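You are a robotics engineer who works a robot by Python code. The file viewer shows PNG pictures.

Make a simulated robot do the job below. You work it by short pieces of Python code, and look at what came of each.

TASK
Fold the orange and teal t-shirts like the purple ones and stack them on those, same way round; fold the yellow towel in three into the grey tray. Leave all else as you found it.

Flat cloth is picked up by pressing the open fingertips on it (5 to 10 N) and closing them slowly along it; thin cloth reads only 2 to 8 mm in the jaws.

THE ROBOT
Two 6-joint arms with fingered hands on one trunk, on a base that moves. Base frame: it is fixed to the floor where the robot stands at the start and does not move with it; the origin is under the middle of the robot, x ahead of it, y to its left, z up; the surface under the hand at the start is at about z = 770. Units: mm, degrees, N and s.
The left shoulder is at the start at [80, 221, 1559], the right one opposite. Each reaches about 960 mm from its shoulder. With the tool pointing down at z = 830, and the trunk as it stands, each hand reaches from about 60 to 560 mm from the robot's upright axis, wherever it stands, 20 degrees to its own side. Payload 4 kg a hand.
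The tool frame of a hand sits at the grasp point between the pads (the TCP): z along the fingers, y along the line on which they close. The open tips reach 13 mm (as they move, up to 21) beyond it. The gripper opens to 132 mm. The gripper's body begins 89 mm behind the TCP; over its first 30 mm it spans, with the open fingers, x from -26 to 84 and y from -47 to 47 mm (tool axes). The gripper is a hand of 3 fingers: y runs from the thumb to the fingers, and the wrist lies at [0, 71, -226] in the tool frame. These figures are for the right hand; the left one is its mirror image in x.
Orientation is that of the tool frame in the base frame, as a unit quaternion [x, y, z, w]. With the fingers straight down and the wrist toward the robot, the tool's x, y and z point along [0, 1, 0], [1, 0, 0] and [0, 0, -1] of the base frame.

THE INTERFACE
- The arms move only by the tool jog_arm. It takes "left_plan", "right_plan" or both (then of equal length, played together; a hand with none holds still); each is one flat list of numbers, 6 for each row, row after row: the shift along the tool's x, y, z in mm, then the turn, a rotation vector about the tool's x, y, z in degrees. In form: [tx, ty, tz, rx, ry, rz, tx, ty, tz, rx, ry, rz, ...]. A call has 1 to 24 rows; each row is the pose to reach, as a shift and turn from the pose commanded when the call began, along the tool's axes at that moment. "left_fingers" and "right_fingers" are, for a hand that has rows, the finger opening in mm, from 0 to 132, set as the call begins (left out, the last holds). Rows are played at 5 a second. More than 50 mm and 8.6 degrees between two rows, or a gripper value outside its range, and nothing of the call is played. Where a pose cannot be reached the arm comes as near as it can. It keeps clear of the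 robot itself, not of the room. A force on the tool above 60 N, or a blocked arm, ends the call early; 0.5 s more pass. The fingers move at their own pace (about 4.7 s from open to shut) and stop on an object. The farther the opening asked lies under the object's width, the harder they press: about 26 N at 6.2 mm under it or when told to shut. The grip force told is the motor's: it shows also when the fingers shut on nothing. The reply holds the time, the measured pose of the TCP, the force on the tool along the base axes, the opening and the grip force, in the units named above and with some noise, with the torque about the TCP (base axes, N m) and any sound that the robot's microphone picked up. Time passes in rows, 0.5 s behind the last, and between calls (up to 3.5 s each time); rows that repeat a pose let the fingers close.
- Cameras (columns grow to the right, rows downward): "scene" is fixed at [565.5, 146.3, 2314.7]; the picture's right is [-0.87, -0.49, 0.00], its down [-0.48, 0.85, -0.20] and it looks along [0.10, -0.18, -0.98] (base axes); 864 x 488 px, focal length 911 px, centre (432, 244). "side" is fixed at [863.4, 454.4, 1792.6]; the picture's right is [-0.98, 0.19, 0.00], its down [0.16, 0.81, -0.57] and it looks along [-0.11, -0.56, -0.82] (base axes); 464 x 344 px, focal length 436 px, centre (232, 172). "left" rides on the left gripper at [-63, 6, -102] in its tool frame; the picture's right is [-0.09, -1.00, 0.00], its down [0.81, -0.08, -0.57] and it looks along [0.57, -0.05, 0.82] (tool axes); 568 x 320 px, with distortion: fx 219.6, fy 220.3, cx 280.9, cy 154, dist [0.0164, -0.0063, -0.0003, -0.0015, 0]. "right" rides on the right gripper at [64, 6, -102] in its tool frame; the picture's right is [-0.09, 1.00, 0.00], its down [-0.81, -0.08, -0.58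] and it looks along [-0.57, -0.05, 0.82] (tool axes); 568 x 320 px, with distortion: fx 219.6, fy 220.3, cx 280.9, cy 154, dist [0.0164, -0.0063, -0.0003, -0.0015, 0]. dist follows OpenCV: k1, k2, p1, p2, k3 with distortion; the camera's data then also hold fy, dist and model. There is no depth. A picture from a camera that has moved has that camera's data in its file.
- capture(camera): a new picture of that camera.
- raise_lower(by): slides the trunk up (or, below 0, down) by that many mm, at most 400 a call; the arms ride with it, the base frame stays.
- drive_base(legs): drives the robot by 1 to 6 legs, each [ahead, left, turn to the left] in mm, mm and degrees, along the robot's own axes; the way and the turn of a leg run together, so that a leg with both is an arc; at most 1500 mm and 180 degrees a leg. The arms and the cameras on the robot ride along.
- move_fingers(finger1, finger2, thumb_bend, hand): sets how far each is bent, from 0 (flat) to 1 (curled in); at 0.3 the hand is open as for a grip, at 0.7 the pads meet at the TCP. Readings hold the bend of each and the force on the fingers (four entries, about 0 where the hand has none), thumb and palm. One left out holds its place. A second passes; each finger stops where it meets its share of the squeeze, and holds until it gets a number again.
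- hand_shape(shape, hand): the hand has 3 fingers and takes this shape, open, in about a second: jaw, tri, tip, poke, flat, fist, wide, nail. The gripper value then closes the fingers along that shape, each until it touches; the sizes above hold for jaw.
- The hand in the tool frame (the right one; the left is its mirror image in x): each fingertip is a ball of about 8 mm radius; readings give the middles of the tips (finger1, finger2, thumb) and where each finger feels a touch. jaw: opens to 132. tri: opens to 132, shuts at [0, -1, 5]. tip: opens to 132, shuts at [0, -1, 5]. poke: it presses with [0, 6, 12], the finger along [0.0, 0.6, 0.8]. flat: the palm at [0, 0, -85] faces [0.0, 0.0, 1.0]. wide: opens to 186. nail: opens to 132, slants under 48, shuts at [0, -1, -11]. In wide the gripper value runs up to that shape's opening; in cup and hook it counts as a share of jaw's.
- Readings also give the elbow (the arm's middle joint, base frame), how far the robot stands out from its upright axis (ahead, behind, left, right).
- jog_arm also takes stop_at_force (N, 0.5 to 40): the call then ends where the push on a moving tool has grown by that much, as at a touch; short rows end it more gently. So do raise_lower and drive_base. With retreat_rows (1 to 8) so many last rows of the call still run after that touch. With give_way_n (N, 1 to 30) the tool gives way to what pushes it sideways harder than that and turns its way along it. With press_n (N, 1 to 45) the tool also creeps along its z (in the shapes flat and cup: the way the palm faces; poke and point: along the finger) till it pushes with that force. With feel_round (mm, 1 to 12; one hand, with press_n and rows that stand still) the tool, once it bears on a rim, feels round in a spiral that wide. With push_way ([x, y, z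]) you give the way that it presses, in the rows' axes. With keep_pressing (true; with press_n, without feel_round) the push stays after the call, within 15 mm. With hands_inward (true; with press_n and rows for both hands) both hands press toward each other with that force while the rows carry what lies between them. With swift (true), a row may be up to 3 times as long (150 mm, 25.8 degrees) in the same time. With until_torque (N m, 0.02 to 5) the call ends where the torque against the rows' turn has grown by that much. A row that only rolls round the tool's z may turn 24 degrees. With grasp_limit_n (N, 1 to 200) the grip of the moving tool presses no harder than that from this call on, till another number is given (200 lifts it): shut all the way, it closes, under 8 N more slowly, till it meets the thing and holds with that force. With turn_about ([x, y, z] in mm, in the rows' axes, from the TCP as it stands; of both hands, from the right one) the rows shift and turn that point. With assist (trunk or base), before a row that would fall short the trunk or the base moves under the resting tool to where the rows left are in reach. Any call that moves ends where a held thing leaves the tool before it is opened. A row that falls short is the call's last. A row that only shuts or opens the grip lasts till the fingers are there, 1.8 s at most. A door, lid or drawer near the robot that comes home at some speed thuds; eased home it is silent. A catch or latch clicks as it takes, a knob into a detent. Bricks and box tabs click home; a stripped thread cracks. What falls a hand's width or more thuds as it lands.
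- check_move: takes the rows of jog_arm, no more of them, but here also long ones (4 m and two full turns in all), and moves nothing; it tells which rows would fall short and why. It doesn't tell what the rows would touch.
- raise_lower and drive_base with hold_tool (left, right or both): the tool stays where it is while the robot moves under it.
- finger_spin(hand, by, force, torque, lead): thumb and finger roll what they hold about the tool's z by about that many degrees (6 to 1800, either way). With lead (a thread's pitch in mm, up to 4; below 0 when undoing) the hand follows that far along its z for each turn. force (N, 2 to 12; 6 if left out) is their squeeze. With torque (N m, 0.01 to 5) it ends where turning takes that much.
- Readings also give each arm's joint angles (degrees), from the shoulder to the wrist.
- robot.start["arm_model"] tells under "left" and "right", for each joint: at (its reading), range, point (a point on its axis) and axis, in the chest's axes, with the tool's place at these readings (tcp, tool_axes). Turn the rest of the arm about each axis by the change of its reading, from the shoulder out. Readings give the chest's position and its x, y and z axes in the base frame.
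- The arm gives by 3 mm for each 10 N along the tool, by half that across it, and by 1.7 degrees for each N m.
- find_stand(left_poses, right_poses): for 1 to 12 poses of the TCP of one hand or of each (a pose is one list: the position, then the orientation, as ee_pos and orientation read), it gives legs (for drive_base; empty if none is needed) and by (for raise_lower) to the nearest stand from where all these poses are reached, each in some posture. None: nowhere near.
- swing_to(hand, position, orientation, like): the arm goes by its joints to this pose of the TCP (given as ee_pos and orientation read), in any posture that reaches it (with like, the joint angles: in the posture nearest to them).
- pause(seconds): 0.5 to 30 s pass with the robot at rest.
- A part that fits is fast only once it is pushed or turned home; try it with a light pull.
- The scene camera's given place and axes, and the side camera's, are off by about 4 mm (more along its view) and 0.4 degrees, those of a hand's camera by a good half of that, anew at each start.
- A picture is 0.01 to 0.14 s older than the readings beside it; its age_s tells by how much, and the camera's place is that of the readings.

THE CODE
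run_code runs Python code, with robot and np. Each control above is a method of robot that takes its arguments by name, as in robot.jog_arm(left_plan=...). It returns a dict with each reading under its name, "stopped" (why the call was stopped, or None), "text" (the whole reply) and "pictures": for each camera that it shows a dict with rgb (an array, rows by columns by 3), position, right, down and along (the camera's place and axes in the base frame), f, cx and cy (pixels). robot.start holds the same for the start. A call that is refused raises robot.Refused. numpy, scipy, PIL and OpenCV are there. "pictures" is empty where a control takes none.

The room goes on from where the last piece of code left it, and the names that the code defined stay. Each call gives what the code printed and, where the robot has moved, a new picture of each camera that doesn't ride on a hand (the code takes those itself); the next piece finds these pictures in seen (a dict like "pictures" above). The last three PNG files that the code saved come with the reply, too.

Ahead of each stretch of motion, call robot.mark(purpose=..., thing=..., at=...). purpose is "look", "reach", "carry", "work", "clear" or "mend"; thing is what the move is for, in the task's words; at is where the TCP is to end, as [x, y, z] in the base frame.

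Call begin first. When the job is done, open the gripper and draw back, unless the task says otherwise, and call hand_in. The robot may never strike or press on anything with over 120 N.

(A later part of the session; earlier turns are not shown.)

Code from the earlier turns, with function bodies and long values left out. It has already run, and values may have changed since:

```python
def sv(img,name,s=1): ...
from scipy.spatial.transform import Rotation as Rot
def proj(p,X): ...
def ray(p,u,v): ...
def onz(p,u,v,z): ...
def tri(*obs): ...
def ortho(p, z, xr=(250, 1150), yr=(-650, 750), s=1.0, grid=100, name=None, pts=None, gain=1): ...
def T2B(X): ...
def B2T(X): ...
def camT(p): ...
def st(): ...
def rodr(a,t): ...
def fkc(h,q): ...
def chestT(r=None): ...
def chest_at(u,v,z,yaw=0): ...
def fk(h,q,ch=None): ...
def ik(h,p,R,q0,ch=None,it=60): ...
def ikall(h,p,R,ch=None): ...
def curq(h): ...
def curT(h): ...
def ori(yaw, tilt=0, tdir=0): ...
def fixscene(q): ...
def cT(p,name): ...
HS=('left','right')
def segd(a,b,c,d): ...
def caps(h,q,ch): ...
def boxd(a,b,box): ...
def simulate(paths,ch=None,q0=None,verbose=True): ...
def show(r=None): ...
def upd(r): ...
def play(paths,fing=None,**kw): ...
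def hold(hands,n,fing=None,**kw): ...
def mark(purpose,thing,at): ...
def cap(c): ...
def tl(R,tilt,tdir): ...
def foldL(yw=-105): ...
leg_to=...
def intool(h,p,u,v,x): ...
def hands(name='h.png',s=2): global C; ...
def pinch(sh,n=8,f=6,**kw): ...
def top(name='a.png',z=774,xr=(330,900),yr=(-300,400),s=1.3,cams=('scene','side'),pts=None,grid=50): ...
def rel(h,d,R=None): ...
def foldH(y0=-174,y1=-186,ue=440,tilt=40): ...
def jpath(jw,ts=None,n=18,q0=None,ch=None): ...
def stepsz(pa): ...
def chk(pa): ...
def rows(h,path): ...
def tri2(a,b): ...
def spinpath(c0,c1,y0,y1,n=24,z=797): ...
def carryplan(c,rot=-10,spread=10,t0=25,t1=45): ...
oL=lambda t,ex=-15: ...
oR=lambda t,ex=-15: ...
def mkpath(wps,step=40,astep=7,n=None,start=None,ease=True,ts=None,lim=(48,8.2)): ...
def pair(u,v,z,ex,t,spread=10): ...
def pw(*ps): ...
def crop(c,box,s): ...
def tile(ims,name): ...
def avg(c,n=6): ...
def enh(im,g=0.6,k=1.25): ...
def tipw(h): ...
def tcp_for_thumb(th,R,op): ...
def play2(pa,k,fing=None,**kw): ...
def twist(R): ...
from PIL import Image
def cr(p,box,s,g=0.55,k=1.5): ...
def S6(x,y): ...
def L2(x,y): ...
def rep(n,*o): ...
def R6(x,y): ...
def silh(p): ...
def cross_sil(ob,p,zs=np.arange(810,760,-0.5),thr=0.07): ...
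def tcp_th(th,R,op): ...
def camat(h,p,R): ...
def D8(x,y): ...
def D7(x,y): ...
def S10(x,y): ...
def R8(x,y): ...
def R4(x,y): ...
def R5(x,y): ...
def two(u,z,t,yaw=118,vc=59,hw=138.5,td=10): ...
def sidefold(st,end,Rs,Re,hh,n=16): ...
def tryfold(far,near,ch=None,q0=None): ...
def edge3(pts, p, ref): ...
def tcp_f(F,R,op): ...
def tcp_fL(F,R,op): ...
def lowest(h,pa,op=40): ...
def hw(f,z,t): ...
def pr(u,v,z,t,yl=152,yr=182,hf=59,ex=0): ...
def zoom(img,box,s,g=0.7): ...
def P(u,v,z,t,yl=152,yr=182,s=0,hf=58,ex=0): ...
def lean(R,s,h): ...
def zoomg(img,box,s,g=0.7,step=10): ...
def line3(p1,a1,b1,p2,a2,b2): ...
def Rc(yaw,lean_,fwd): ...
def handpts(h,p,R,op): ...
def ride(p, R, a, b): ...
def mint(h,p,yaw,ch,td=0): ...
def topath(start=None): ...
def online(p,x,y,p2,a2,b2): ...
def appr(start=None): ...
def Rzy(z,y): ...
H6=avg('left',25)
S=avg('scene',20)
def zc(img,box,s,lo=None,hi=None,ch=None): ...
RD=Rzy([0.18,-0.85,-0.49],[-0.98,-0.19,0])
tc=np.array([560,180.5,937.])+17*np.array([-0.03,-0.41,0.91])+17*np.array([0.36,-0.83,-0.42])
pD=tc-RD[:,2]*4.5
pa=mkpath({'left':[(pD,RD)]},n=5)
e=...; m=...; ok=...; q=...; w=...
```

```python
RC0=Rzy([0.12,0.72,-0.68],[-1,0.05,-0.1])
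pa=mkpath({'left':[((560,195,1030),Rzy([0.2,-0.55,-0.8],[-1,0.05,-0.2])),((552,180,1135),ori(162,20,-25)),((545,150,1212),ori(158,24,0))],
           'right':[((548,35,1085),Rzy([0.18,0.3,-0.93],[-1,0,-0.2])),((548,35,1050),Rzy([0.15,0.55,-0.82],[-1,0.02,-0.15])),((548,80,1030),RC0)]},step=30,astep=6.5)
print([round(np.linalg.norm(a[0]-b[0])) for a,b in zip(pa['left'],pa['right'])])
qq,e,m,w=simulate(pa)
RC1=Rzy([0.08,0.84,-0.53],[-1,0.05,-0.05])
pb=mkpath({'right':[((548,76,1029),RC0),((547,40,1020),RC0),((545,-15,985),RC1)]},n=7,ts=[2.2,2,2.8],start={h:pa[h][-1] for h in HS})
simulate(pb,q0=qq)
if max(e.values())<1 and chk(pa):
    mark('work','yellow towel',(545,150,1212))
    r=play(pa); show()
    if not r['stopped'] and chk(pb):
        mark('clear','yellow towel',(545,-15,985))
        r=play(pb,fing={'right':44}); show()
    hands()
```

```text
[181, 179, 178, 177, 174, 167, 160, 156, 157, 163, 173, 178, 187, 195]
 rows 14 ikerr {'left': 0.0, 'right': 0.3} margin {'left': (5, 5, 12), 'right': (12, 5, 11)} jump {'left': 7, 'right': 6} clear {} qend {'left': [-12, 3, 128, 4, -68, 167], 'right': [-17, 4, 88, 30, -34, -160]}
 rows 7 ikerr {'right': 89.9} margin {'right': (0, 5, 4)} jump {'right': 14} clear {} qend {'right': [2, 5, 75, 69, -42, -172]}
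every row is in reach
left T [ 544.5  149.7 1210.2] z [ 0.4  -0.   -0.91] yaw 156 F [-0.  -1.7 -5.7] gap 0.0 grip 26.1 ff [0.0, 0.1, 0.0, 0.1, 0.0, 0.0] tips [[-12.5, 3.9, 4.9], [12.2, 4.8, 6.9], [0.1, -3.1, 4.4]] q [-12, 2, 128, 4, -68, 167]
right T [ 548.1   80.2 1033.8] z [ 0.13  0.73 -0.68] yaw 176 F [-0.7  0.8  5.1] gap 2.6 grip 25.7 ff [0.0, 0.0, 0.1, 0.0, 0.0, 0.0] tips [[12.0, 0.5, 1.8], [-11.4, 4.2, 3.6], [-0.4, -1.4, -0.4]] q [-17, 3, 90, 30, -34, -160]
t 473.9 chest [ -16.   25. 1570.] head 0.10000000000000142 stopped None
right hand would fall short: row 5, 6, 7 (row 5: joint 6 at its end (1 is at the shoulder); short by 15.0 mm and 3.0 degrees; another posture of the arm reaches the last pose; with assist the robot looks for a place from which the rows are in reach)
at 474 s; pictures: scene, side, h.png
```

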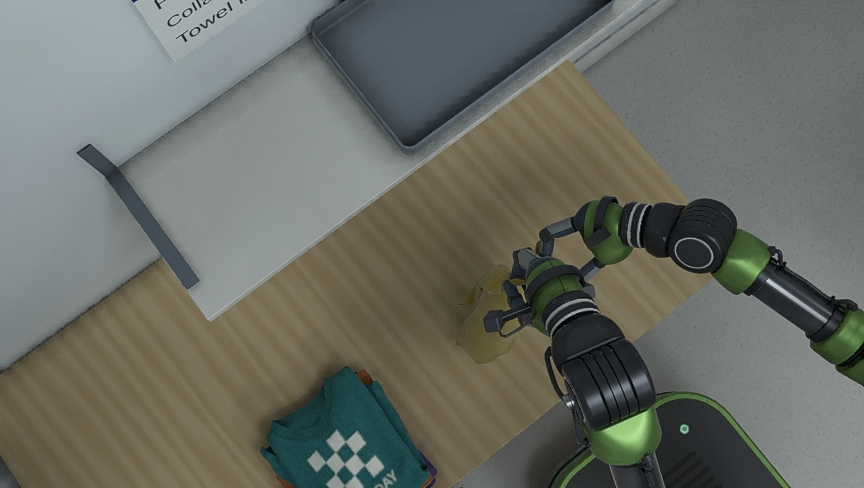

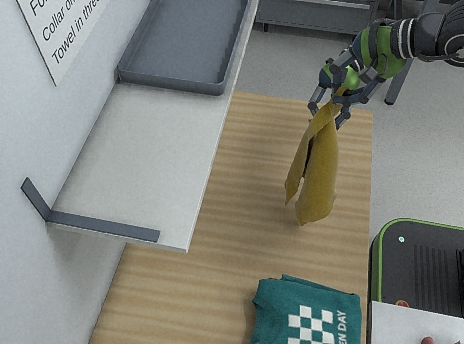

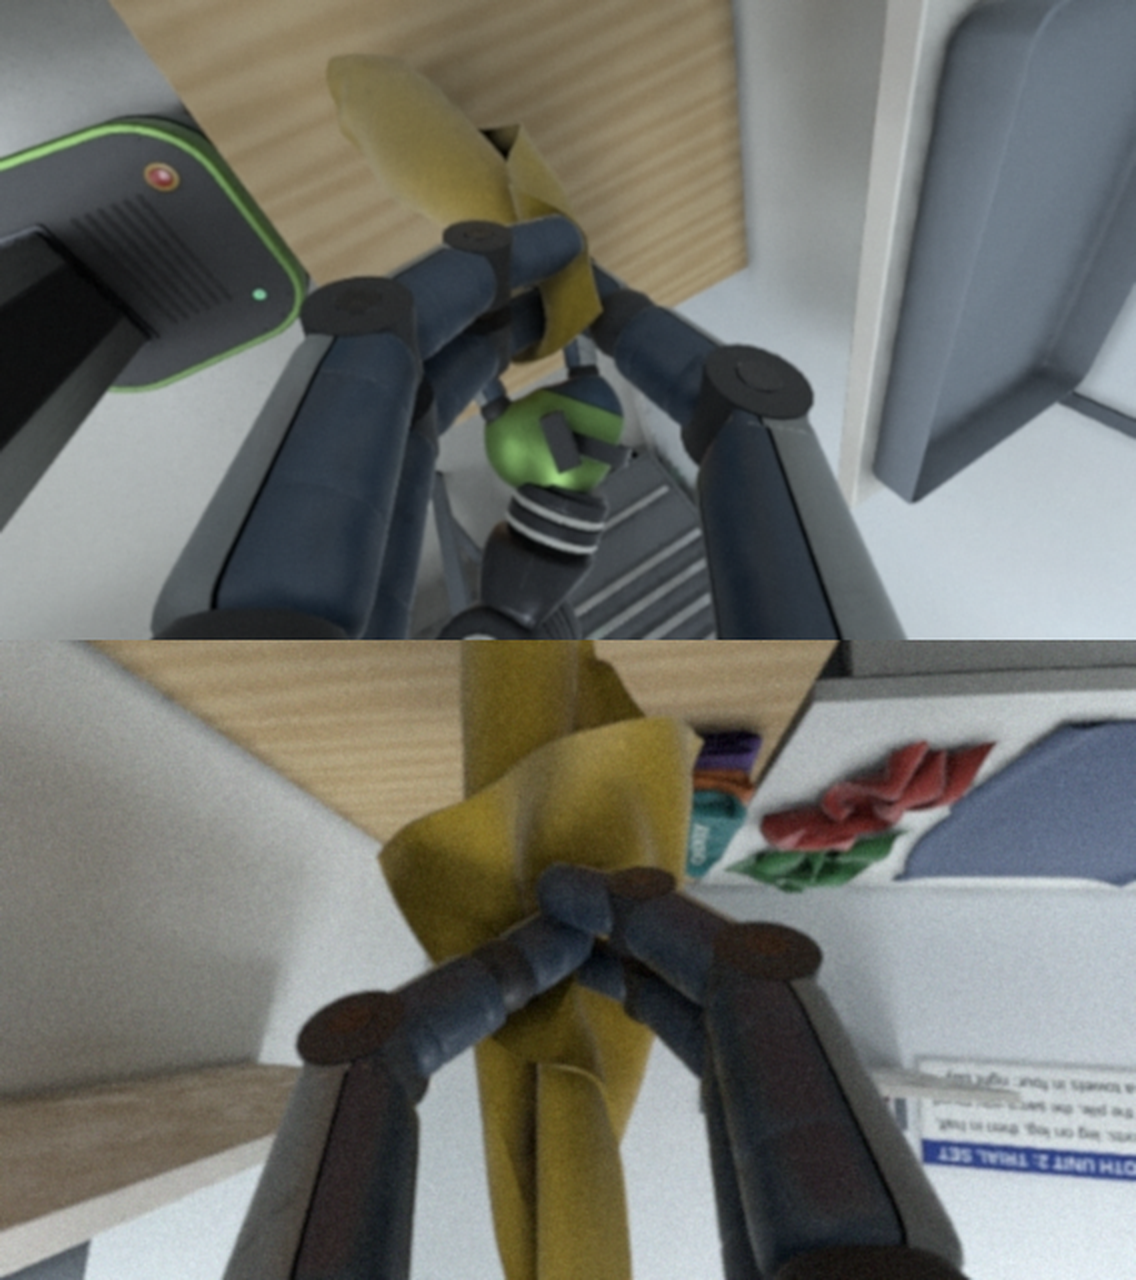

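```python
p,R=curT('right')
RC1=Rzy([0.3,0.78,-0.55],[-0.93,0.36,0])
pb=mkpath({'right':[(p+np.array([0,1,3]),R),((545,45,1025),Rzy([0.22,0.75,-0.62],[-0.97,0.22,-0.05])),((530,-10,990),RC1)]},n=8,ts=[3,2,3])
qq,e,m,w=simulate(pb)
if e['right']<1 and chk(pb):
    mark('clear','yellow towel',(530,-10,990))
    r=play(pb,fing={'right':44}); show()
    hands()
```

```text
rows 8 ikerr {'right': 0.0} margin {'right': (12, 5, 0)} jump {'right': 6} clear {} qend {'right': [-6, -5, 88, 41, -25, -159]}
every row is in reach
left T [ 544.5  149.7 1212.5] z [ 0.41 -0.   -0.91] yaw 156 F [-0.3 -0.5  0. ] gap 0.0 grip 26.2 ff [0.1, 0.0, 0.0, 0.1, 0.0, 0.0] tips [[-12.5, 3.9, 4.9], [12.2, 4.8, 6.9], [0.1, -3.1, 4.4]] q [-12, 2, 129, 4, -68, 167]
right T [529.1 -11.3 987.5] z [ 0.29  0.78 -0.56] yaw 159 F [ 0.4  0.3 -1.1] gap 43.9 grip 0.1 ff [0.0, 0.1, 0.0, 0.1, 0.0, 0.0] tips [[11.4, 29.8, 6.0], [-12.0, 29.4, 4.7], [0.0, -31.3, 4.5]] q [-6, -6, 89, 41, -25, -159]
t 480.3 chest [ -16.   25. 1570.] head 0.10000000000000142 stopped None
at 481 s; pictures: scene, side, h.png
```

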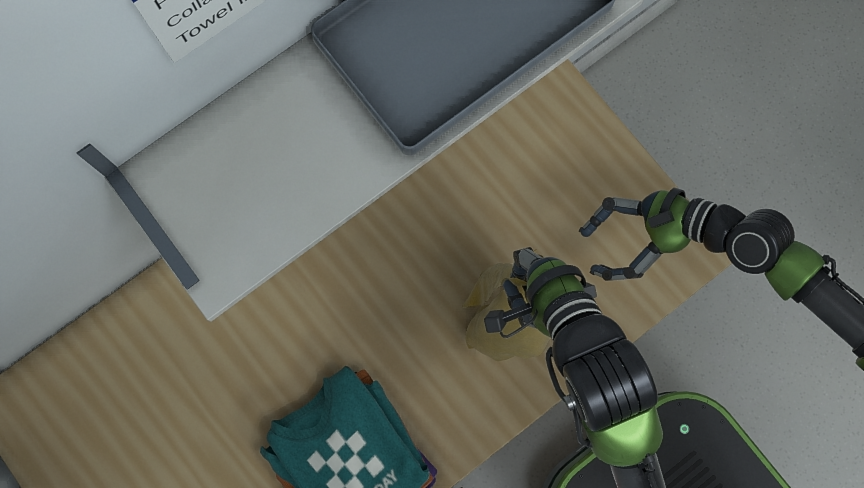

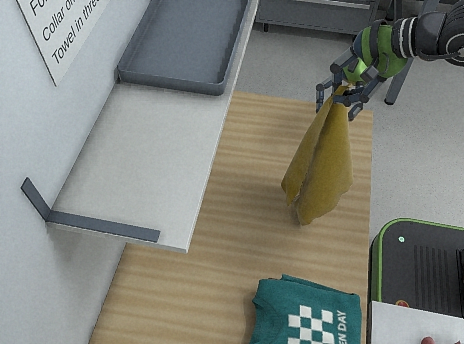

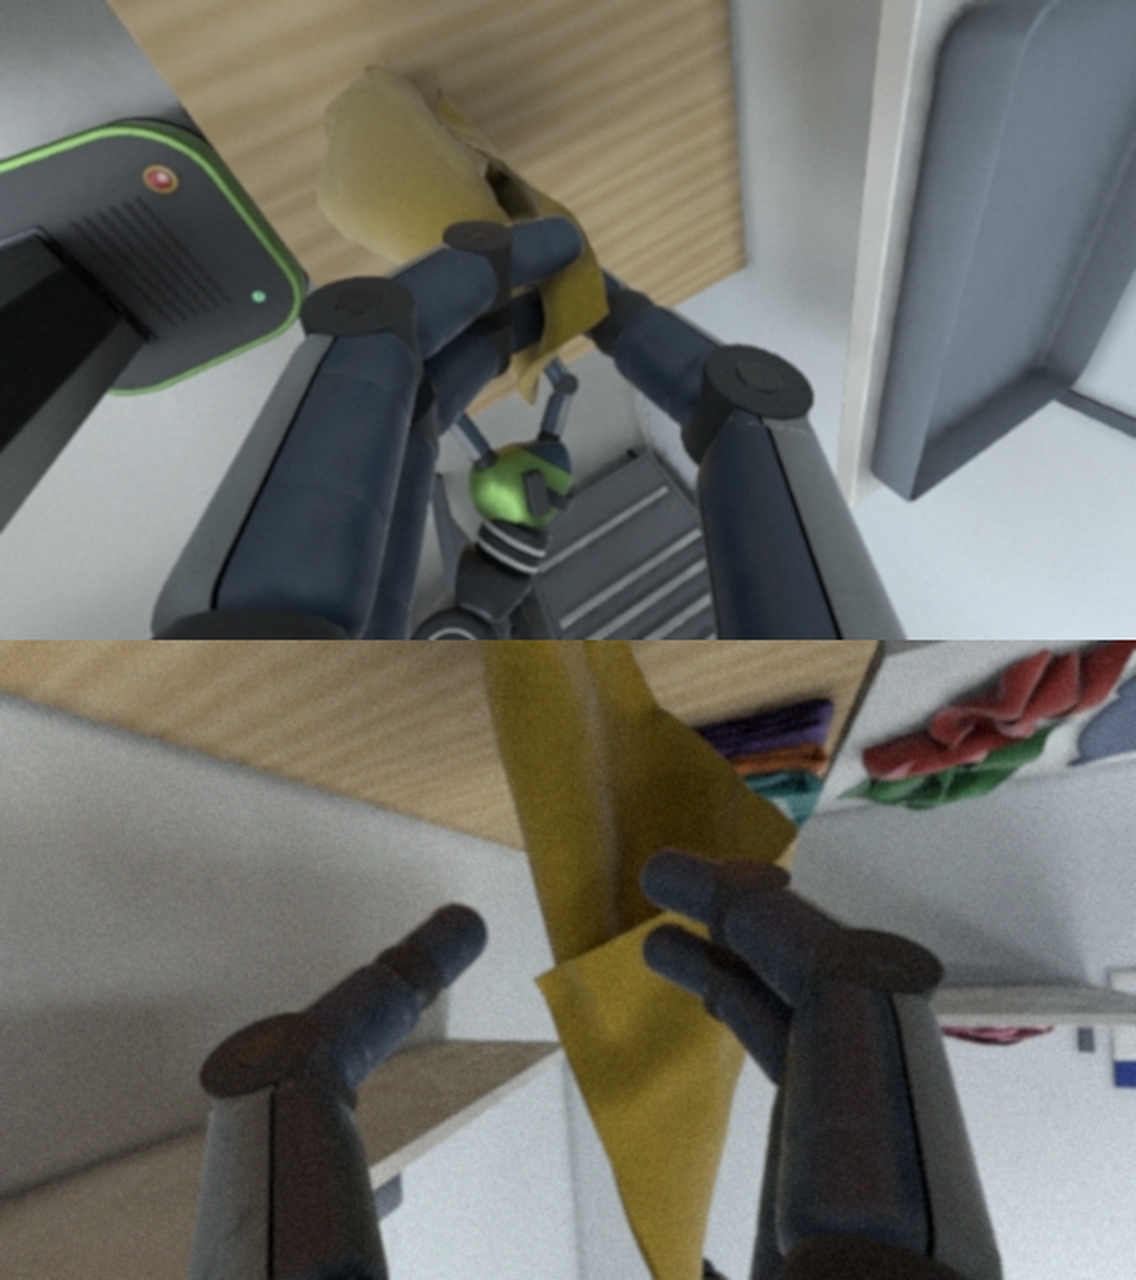

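```python
HL=avg('left',8); HR=avg('right',10); S=avg('scene',6); D=avg('side',8)
Xc,e_=tri((HR,268.3,170),(HL,266,201.5)); print(Xc,e_,proj(S,Xc),proj(D,Xc))
tile([zoomg(HL['rgb'],(150,20,330,220),4.5,g=0.55),zoomg(HR['rgb'],(230,0,420,320),3,g=0.5)],'a.png')
tile([zoomg(S['rgb'],(455,235,620,370),5,g=0.55),zoomg(D['rgb'],(270,50,390,235),5,g=0.55)],'b.png')
for z in (1165,1205): print(z,'tray',onz(HL,437,235,z).round(),onz(HL,456,249,z).round(),onz(HL,539,194,z).round(),onz(HL,466,228,z).round(),onz(HL,522,186,z).round())
```

```text
[ 521.3  -68.3 1003.8] [12.5, 12.5] [628.29875985 229.04325538] [337.16623583  94.28336163]
1165 tray [ 769. -195. 1165.] [ 837. -306. 1165.] [1115. -334. 1165.] [ 852. -245. 1165.] [1008. -234. 1165.]
1205 tray [ 702.  -86. 1205.] [ 752. -167. 1205.] [ 955. -187. 1205.] [ 762. -122. 1205.] [ 877. -114. 1205.]
at 484 s; pictures: a.png, b.png
```

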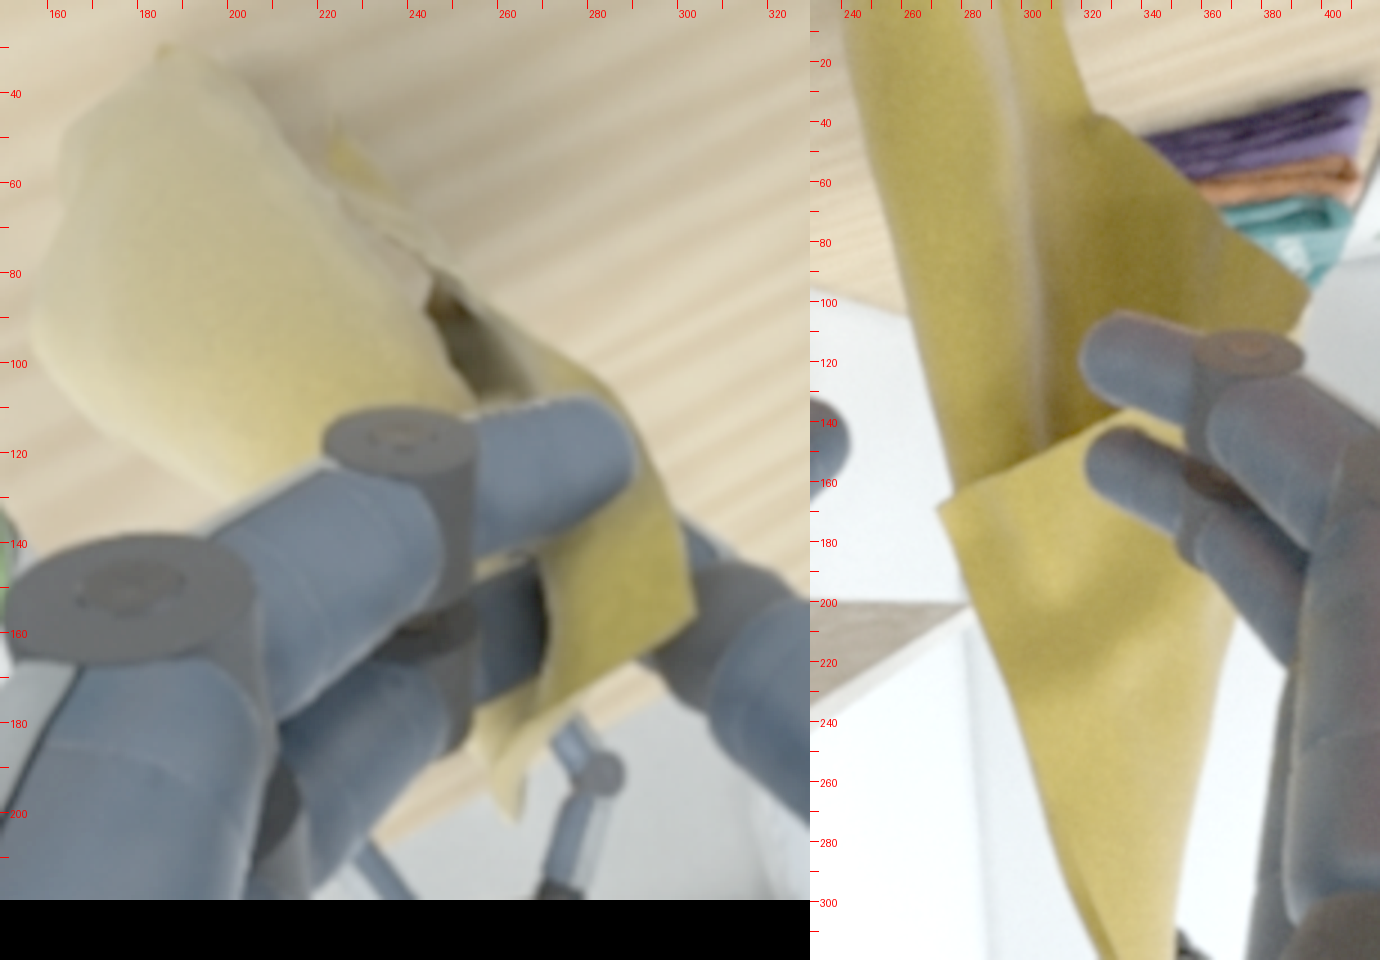

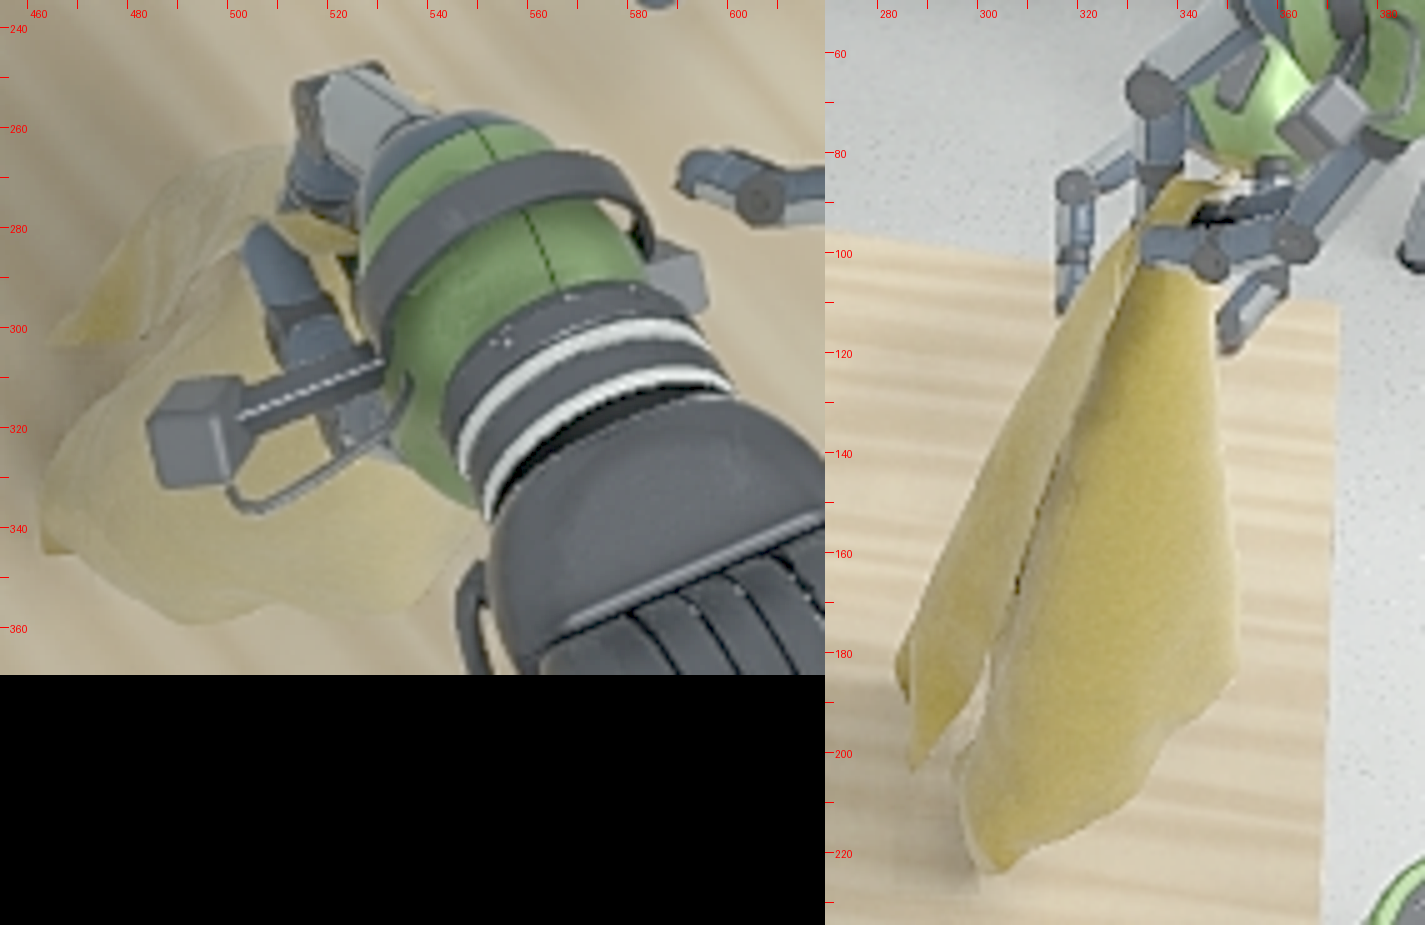

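```python
pa=mkpath({'left':[((560,140,1214),ori(115,28,0)),((580,125,1214),ori(72,34,0))]},step=30,astep=7.5)
qq,e,m,w=simulate(pa)
if e['left']<1 and chk(pa):
    mark('work','yellow towel',(580,125,1214))
    r=play(pa); show()
    hands()
```

```text
rows 14 ikerr {'left': 0.2} margin {'left': (9, 5, 0)} jump {'left': 8} clear {} qend {'left': [-7, 15, 116, 36, -103, 85]}
every row is in reach
left T [ 579.9  124.4 1213.9] z [ 0.56  0.   -0.83] yaw 75 F [-0.6 -0.1  0.4] gap 0.0 grip 26.2 ff [0.0, 0.0, 0.0, 0.0, 0.1, 0.0] tips [[-12.1, 5.1, 5.4], [12.2, 4.8, 6.9], [0.5, -2.0, 4.6]] q [-8, 15, 117, 36, -104, 86]
right T [529.2 -11.3 987.5] z [ 0.3   0.78 -0.56] yaw 159 F [ 0.6  0.5 -0.7] gap 43.9 grip 0.0 ff [0.0, 0.0, 0.0, 0.0, 0.1, 0.0] tips [[11.4, 29.8, 6.0], [-12.0, 29.4, 4.7], [0.0, -31.3, 4.5]] q [-6, -6, 89, 40, -25, -159]
t 487.2 chest [ -16.   24. 1570.] head 0.10000000000000142 stopped None
at 488 s; pictures: scene, side, h.png
```

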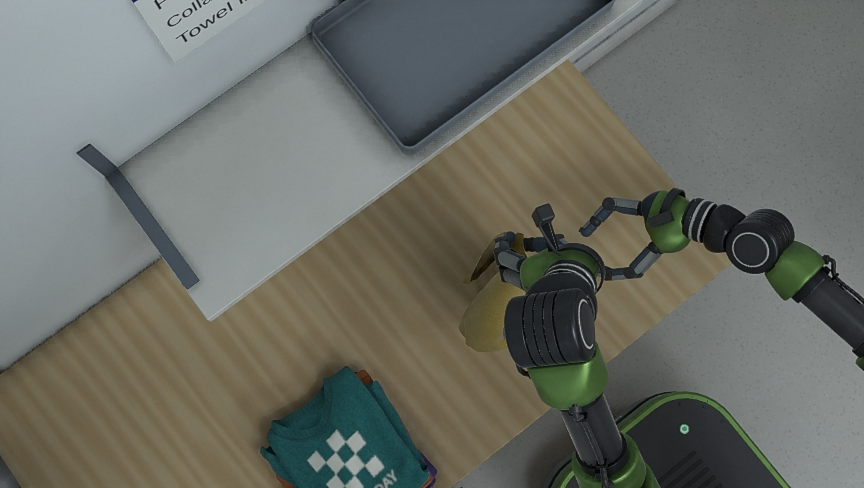

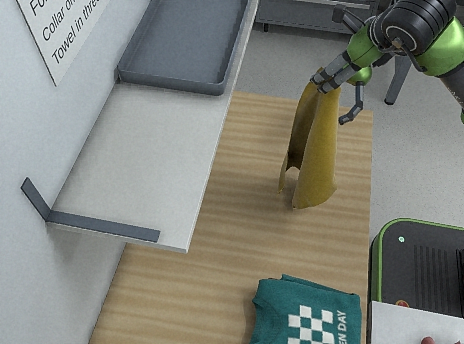

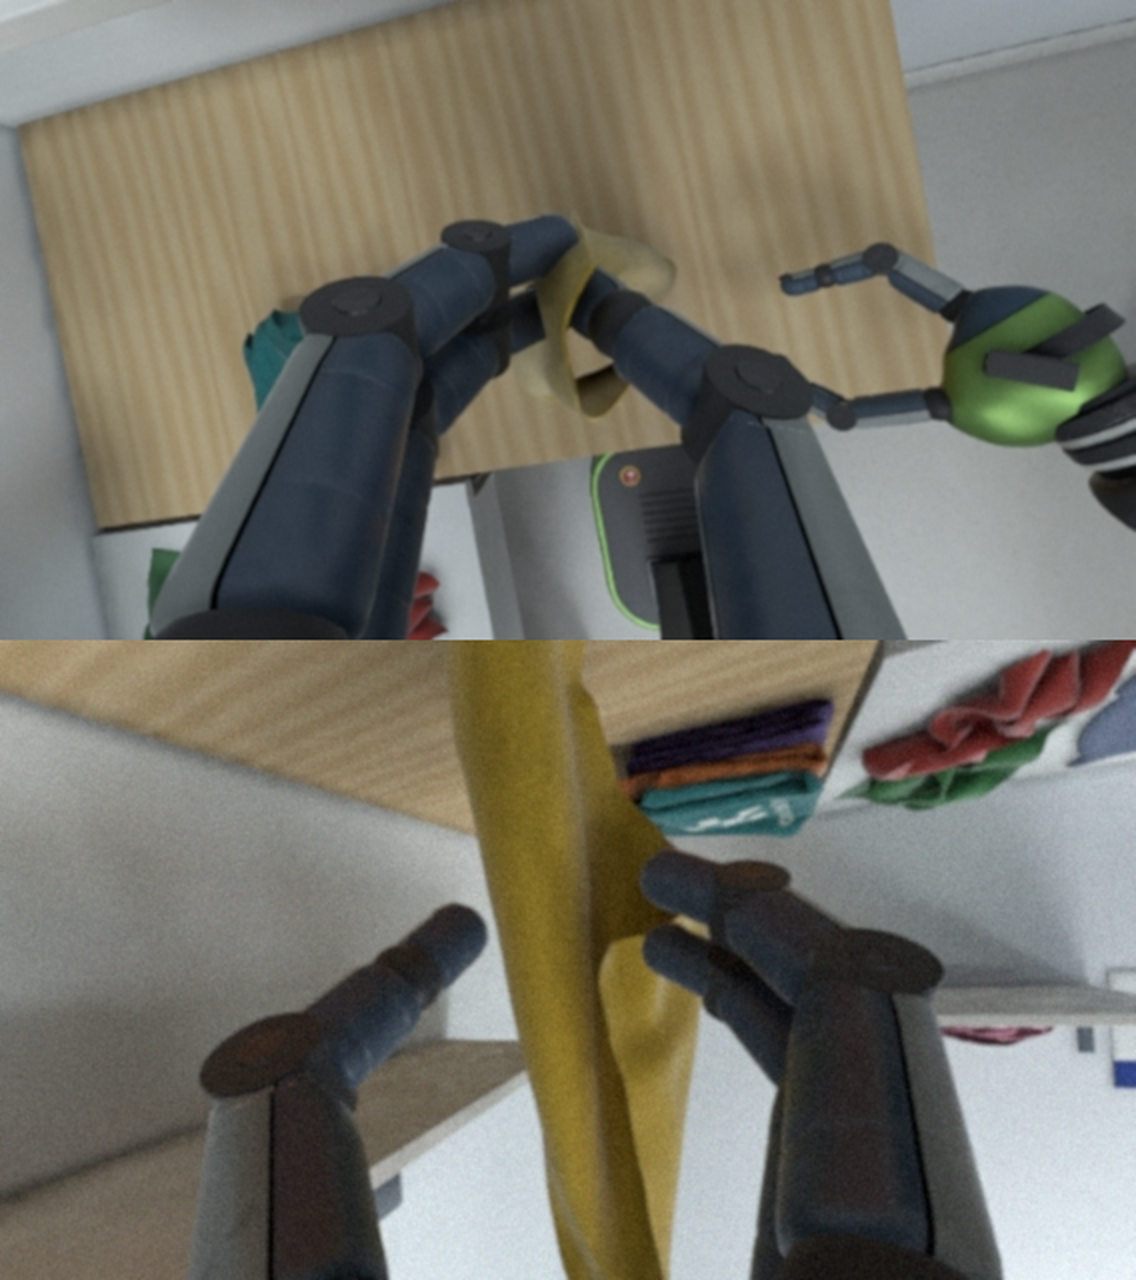

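```python
HL=avg('left',8); HR=avg('right',12); S=avg('scene',6); D=avg('side',10)
tile([zoomg(HL['rgb'],(230,90,370,230),6,g=0.55),zoomg(HR['rgb'],(220,0,400,320),3,g=0.45)],'a.png')
tile([zoomg(S['rgb'],(450,215,560,360),6,g=0.55),zoomg(D['rgb'],(265,55,370,220),6,g=0.55)],'b.png')
```

```text
at 490 s; pictures: a.png, b.png
```

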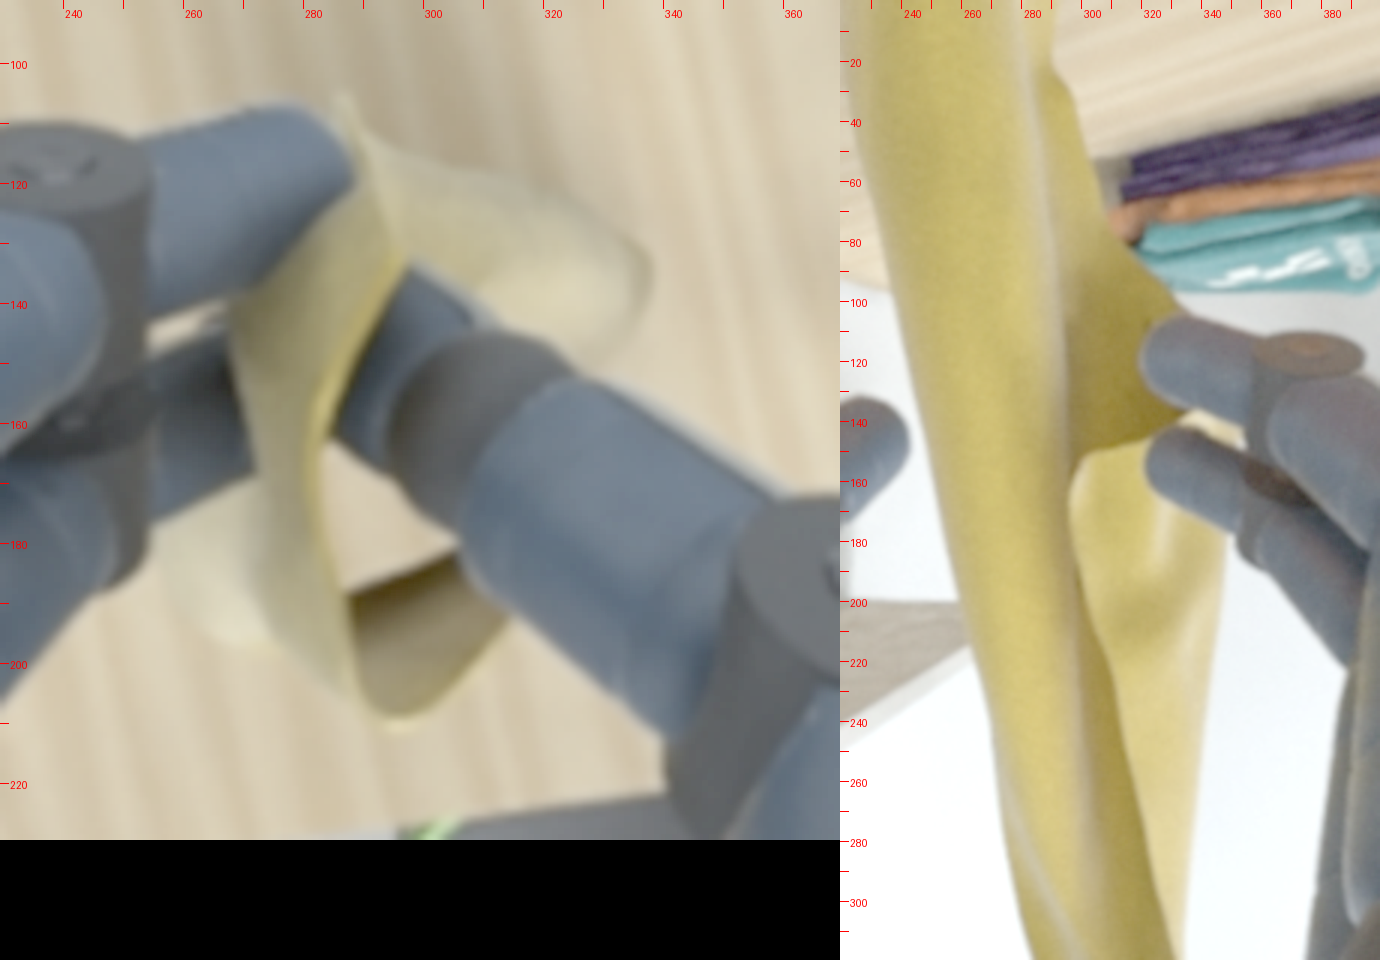

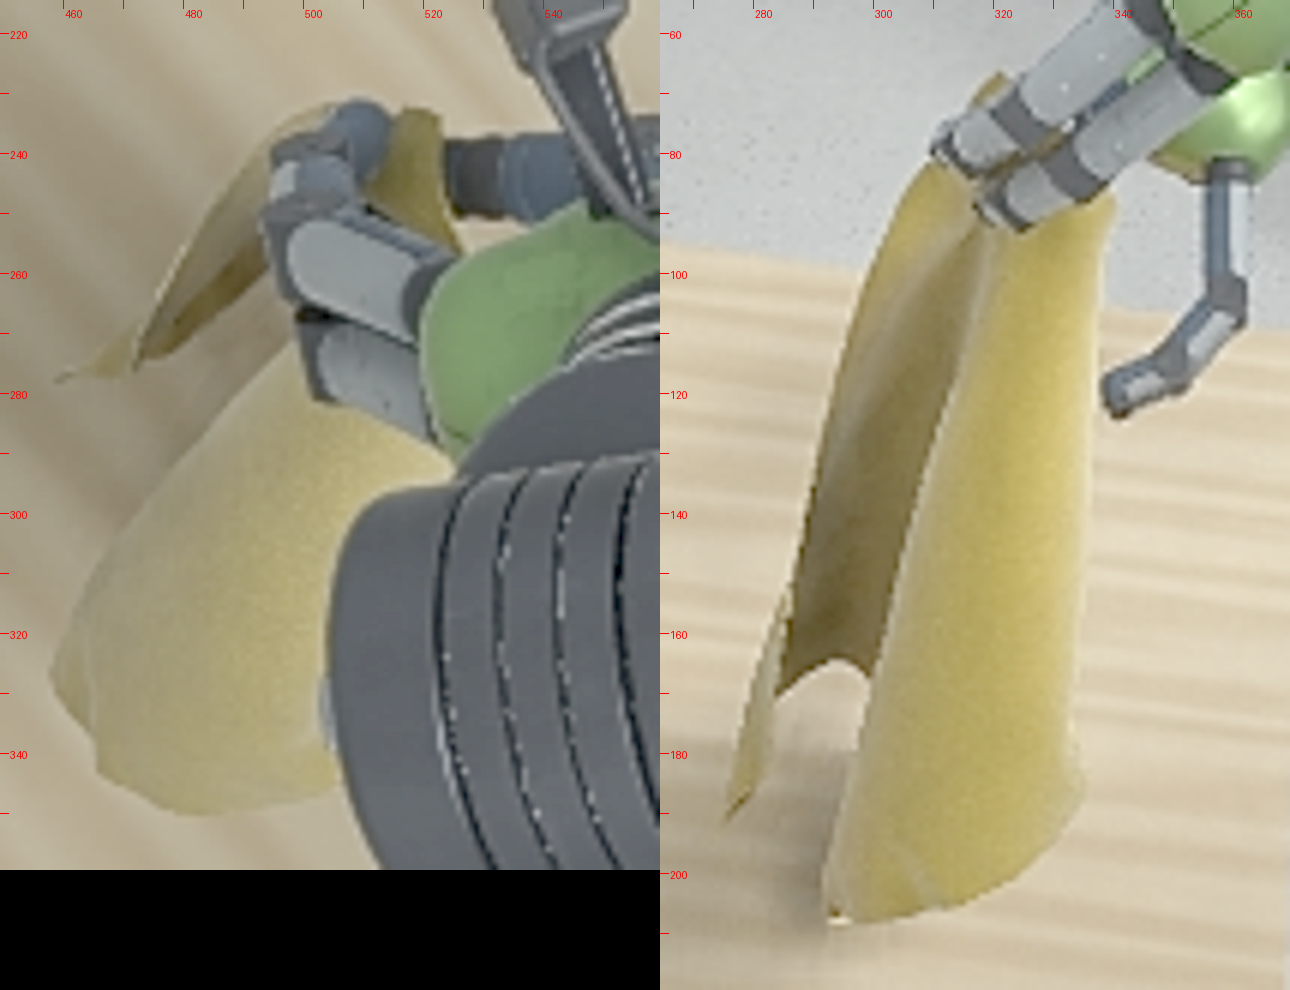

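```python
for x,y in [(301,151),(310,148.5),(320,146),(336,137.5)]: 
    X_=online(HR,x,y,HL,(288,189),(305,181)); print('long edge',(x,y),X_,proj(HL,X_).round(1),proj(D,X_).round(1))
for x,y in [(296,165),(300,195),(310,225),(314,265),(325,315)]:
    X_=online(HR,x,y,HL,(300,207),(314,192)); print('short edge',(x,y),X_,proj(HL,X_).round(1))
for x,y in [(348,170),(345,200),(340,240)]: print('crest',online(HR,x,y,D,(338,100),(334.5,170)))
print('pleat',[onz(HL,338,135,z).round() for z in (820,860,900,950)])
for x,y in [(262,150),(290,150)]: print('pleat ray',[(HR['position']+t*ray(HR,x,y)).round() for t in (170,200,230,260)])
print('B',tri((S,458.5,277.5),(D,275.5,191.5)),'tail',tri((S,458,327),(D,293,208)))
print(HR['position'],HL['position'])
```

```text
long edge (301, 151) [542.2  58.9 994.9] [346.2 161.6] [323.7 133.4]
long edge (310, 148.5) [538.1  72.7 993.4] [337.3 165.8] [324.8 138.5]
long edge (320, 146) [533.   90.2 991.9] [326.2 171. ] [326.2 145. ]
long edge (336, 137.5) [522.7 123.  984.1] [306.3 180.4] [328.9 158.7]
short edge (296, 165) [ 548.5   60.6 1006.8] [345.6 158.1]
short edge (300, 195) [ 549.3   66.8 1034.8] [344.4 159.5]
short edge (310, 225) [ 546.2   79.2 1066.3] [338.6 165.6]
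short edge (314, 265) [ 548.2   87.8 1109.6] [335.6 168.9]
short edge (325, 315) [ 546.5  106.7 1173.1] [320.7 184.9]
crest [ 514.2  134.1 1021.2]
crest [ 519.7  131.5 1054.6]
crest [ 526.8  120.7 1096.1]
pleat [array([588.,  40., 820.]), array([587.,  45., 860.]), array([586.,  51., 900.]), array([585.,  58., 950.])]
pleat ray [array([563.,  28., 991.]), array([578.,  54., 991.]), array([592.,  80., 991.]), array([607., 107., 991.])]
pleat ray [array([544.,  37., 993.]), array([555.,  65., 993.]), array([566.,  93., 993.]), array([577., 121., 993.])]
B (array([632.6, 156.5, 859.5]), [1.2, 1.2]) tail (array([576.1, 206.4, 874.8]), [6.7, 6.7])
[ 480.95251892 -121.10406492  992.5       ] [ 575.77145703  110.5608849  1333.6       ]
at 490 s; pictures: none, as the robot has not moved
```

```python
op=32
def Rhead(hd,tilt,roll=0):
    z=np.array([np.cos(np.radians(hd))*np.sin(np.radians(tilt)),np.sin(np.radians(hd))*np.sin(np.radians(tilt)),-np.cos(np.radians(tilt))])
    y=np.array([np.cos(np.radians(hd+90)),np.sin(np.radians(hd+90)),0]);return Rzy(z,y)@Rot.from_euler('z',roll,degrees=True).as_matrix()
RC=Rhead(67,57)
pa=mkpath({'right':[(tcp_th((540,25,966),RC,op),RC),(tcp_th((537,72,963),RC,op),RC)]},step=22,astep=5)
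qq,e,m,w=simulate(pa)
if e['right']<1 and chk(pa):
    mark('reach','yellow towel',tcp_th((550,79,1010),RC,op))
    r=play(pa,fing={'right':op}); show(); print(tipw('right'))
    HR0=HR; HL=avg('left',5); HR=avg('right',8)
    tile([zoomg(HL['rgb'],(230,90,420,250),4.5,g=0.55),zoomg(HR['rgb'],(190,0,400,320),3,g=0.45)],'a.png')
```

```text
rows 6 ikerr {'right': 0.2} margin {'right': (14, 5, 0)} jump {'right': 12} clear {} qend {'right': [-22, -4, 83, -1, -13, -112]}
every row is in reach
left T [ 579.9  124.8 1213.8] z [ 0.56  0.   -0.83] yaw 75 F [-0.7  0.2  0.1] gap 0.0 grip 26.3 ff [0.1, 0.0, 0.1, 0.0, 0.1, 0.1] tips [[-12.1, 5.1, 5.4], [12.2, 4.8, 6.9], [0.5, -2.0, 4.6]] q [-8, 15, 117, 36, -104, 86]
right T [512.9  78.  965. ] z [ 0.32  0.77 -0.55] yaw 157 F [ 0.1  0.3 -1.2] gap 31.6 grip 0.0 ff [0.0, 0.1, 0.0, 0.1, 0.0, 0.0] tips [[11.8, 24.5, 5.0], [-12.4, 24.1, 5.6], [0.5, -24.8, 3.6]] q [-22, -5, 83, -1, -14, -111]
t 491.7 chest [ -16.   25. 1570.] head 0.10000000000000142 stopped None
[[489.4  85.5 952.5]
 [495.2  98.  972.4]
 [536.8  70.9 962.5]]
at 492 s; pictures: scene, side, a.png
```

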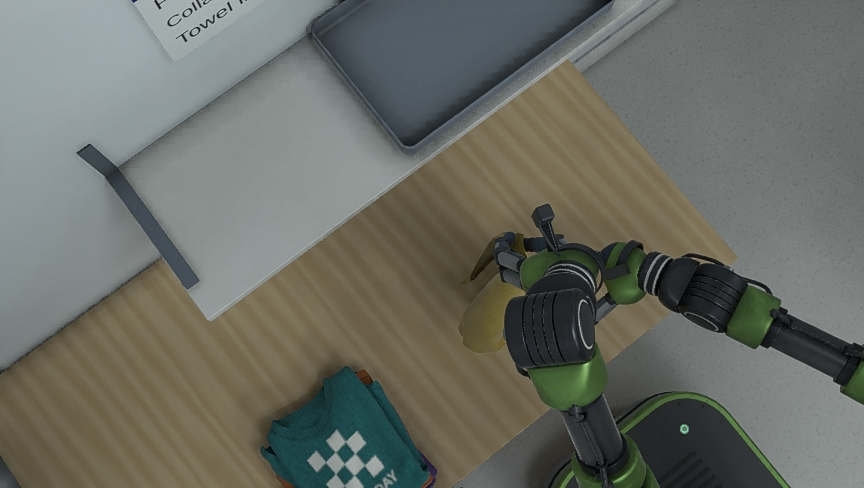

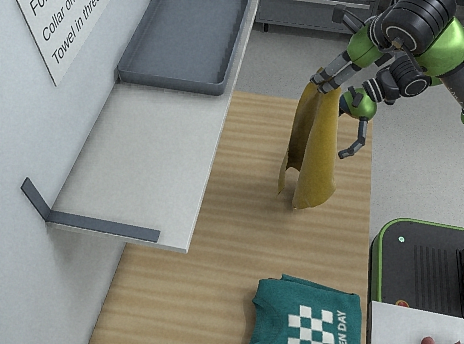

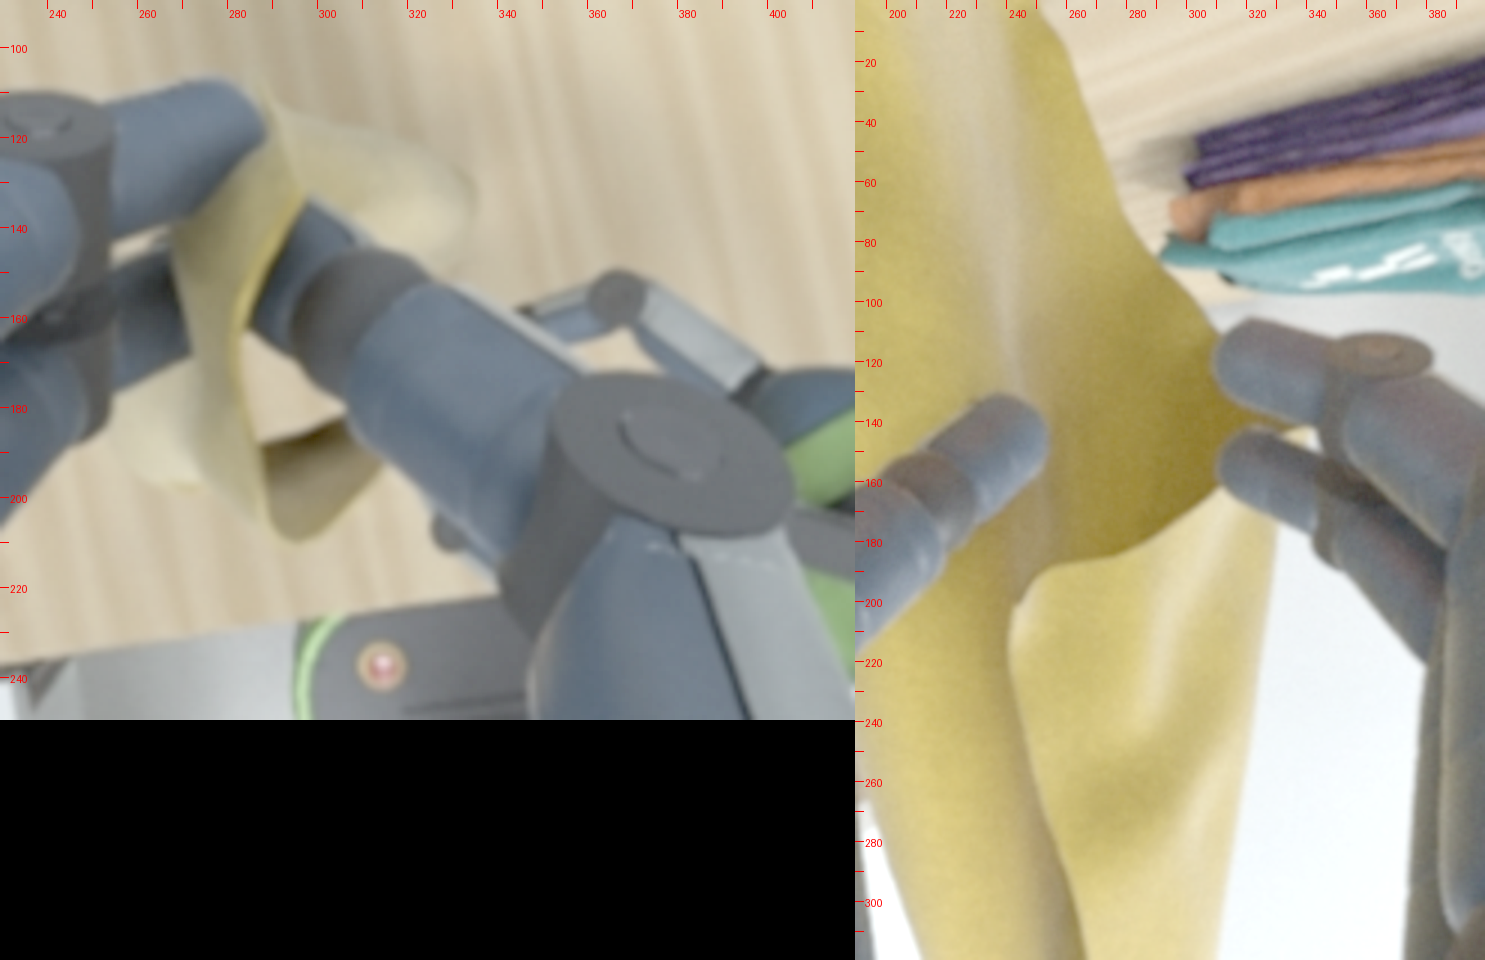

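```python
for a,b in [((251,190),(300,152)),((241,210),(296,165)),((287,242),(325,185)),((283,268),(318,205)),((276,185),(316,147)),((253,265),(305,205))]:
    print(a,tri((HR,*a),(HR0,*b)))
for x,y in [(251,190),(262,187),(276,185),(295,173),(311,163)]:
    print((x,y),online(HR,x,y,HL,(288,189),(305,182)),online(HR,x,y,HR0,(301,151),(336,138)))
print('thumb ray',[(HR['position']+t*ray(HR,245,195)).round() for t in (100,115,130,145)])
tile([zc(HR['rgb'],(215,165,300,250),10,20,170),zc(HR0['rgb'],(275,135,335,195),14,20,170)],'a.png')
```

```text
(251, 190) (array([560.7, 113. , 998.5]), [2.2, 2.2])
(241, 210) (array([ 562.6,  101.1, 1011.4]), [1.6, 1.6])
(287, 242) (array([ 533.9,  112.4, 1036. ]), [3.2, 3.2])
(283, 268) (array([ 544.3,  120.1, 1060.5]), [4.5, 4.5])
(276, 185) (array([543.1, 120.6, 995.2]), [3.3, 3.3])
(253, 265) (array([ 557.7,  104.2, 1054.5]), [0.6, 0.6])
(251, 190) [533.2  75.1 991.9] [528.8  68.7 990.5]
(262, 187) [531.2  84.  991.9] [520.4  66.6 988.4]
(276, 185) [528.4  97.1 993.2] [507.3  57.4 985.6]
(295, 173) [522.9 117.8 988.4] [508.7  84.  983.9]
(311, 163) [517.3 139.3 983.4] [510.3 118.3 981.6]
thumb ray [array([519.,  49., 988.]), array([527.,  61., 991.]), array([536.,  73., 994.]), array([545.,  85., 997.])]
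at 492 s; pictures: a.png
```

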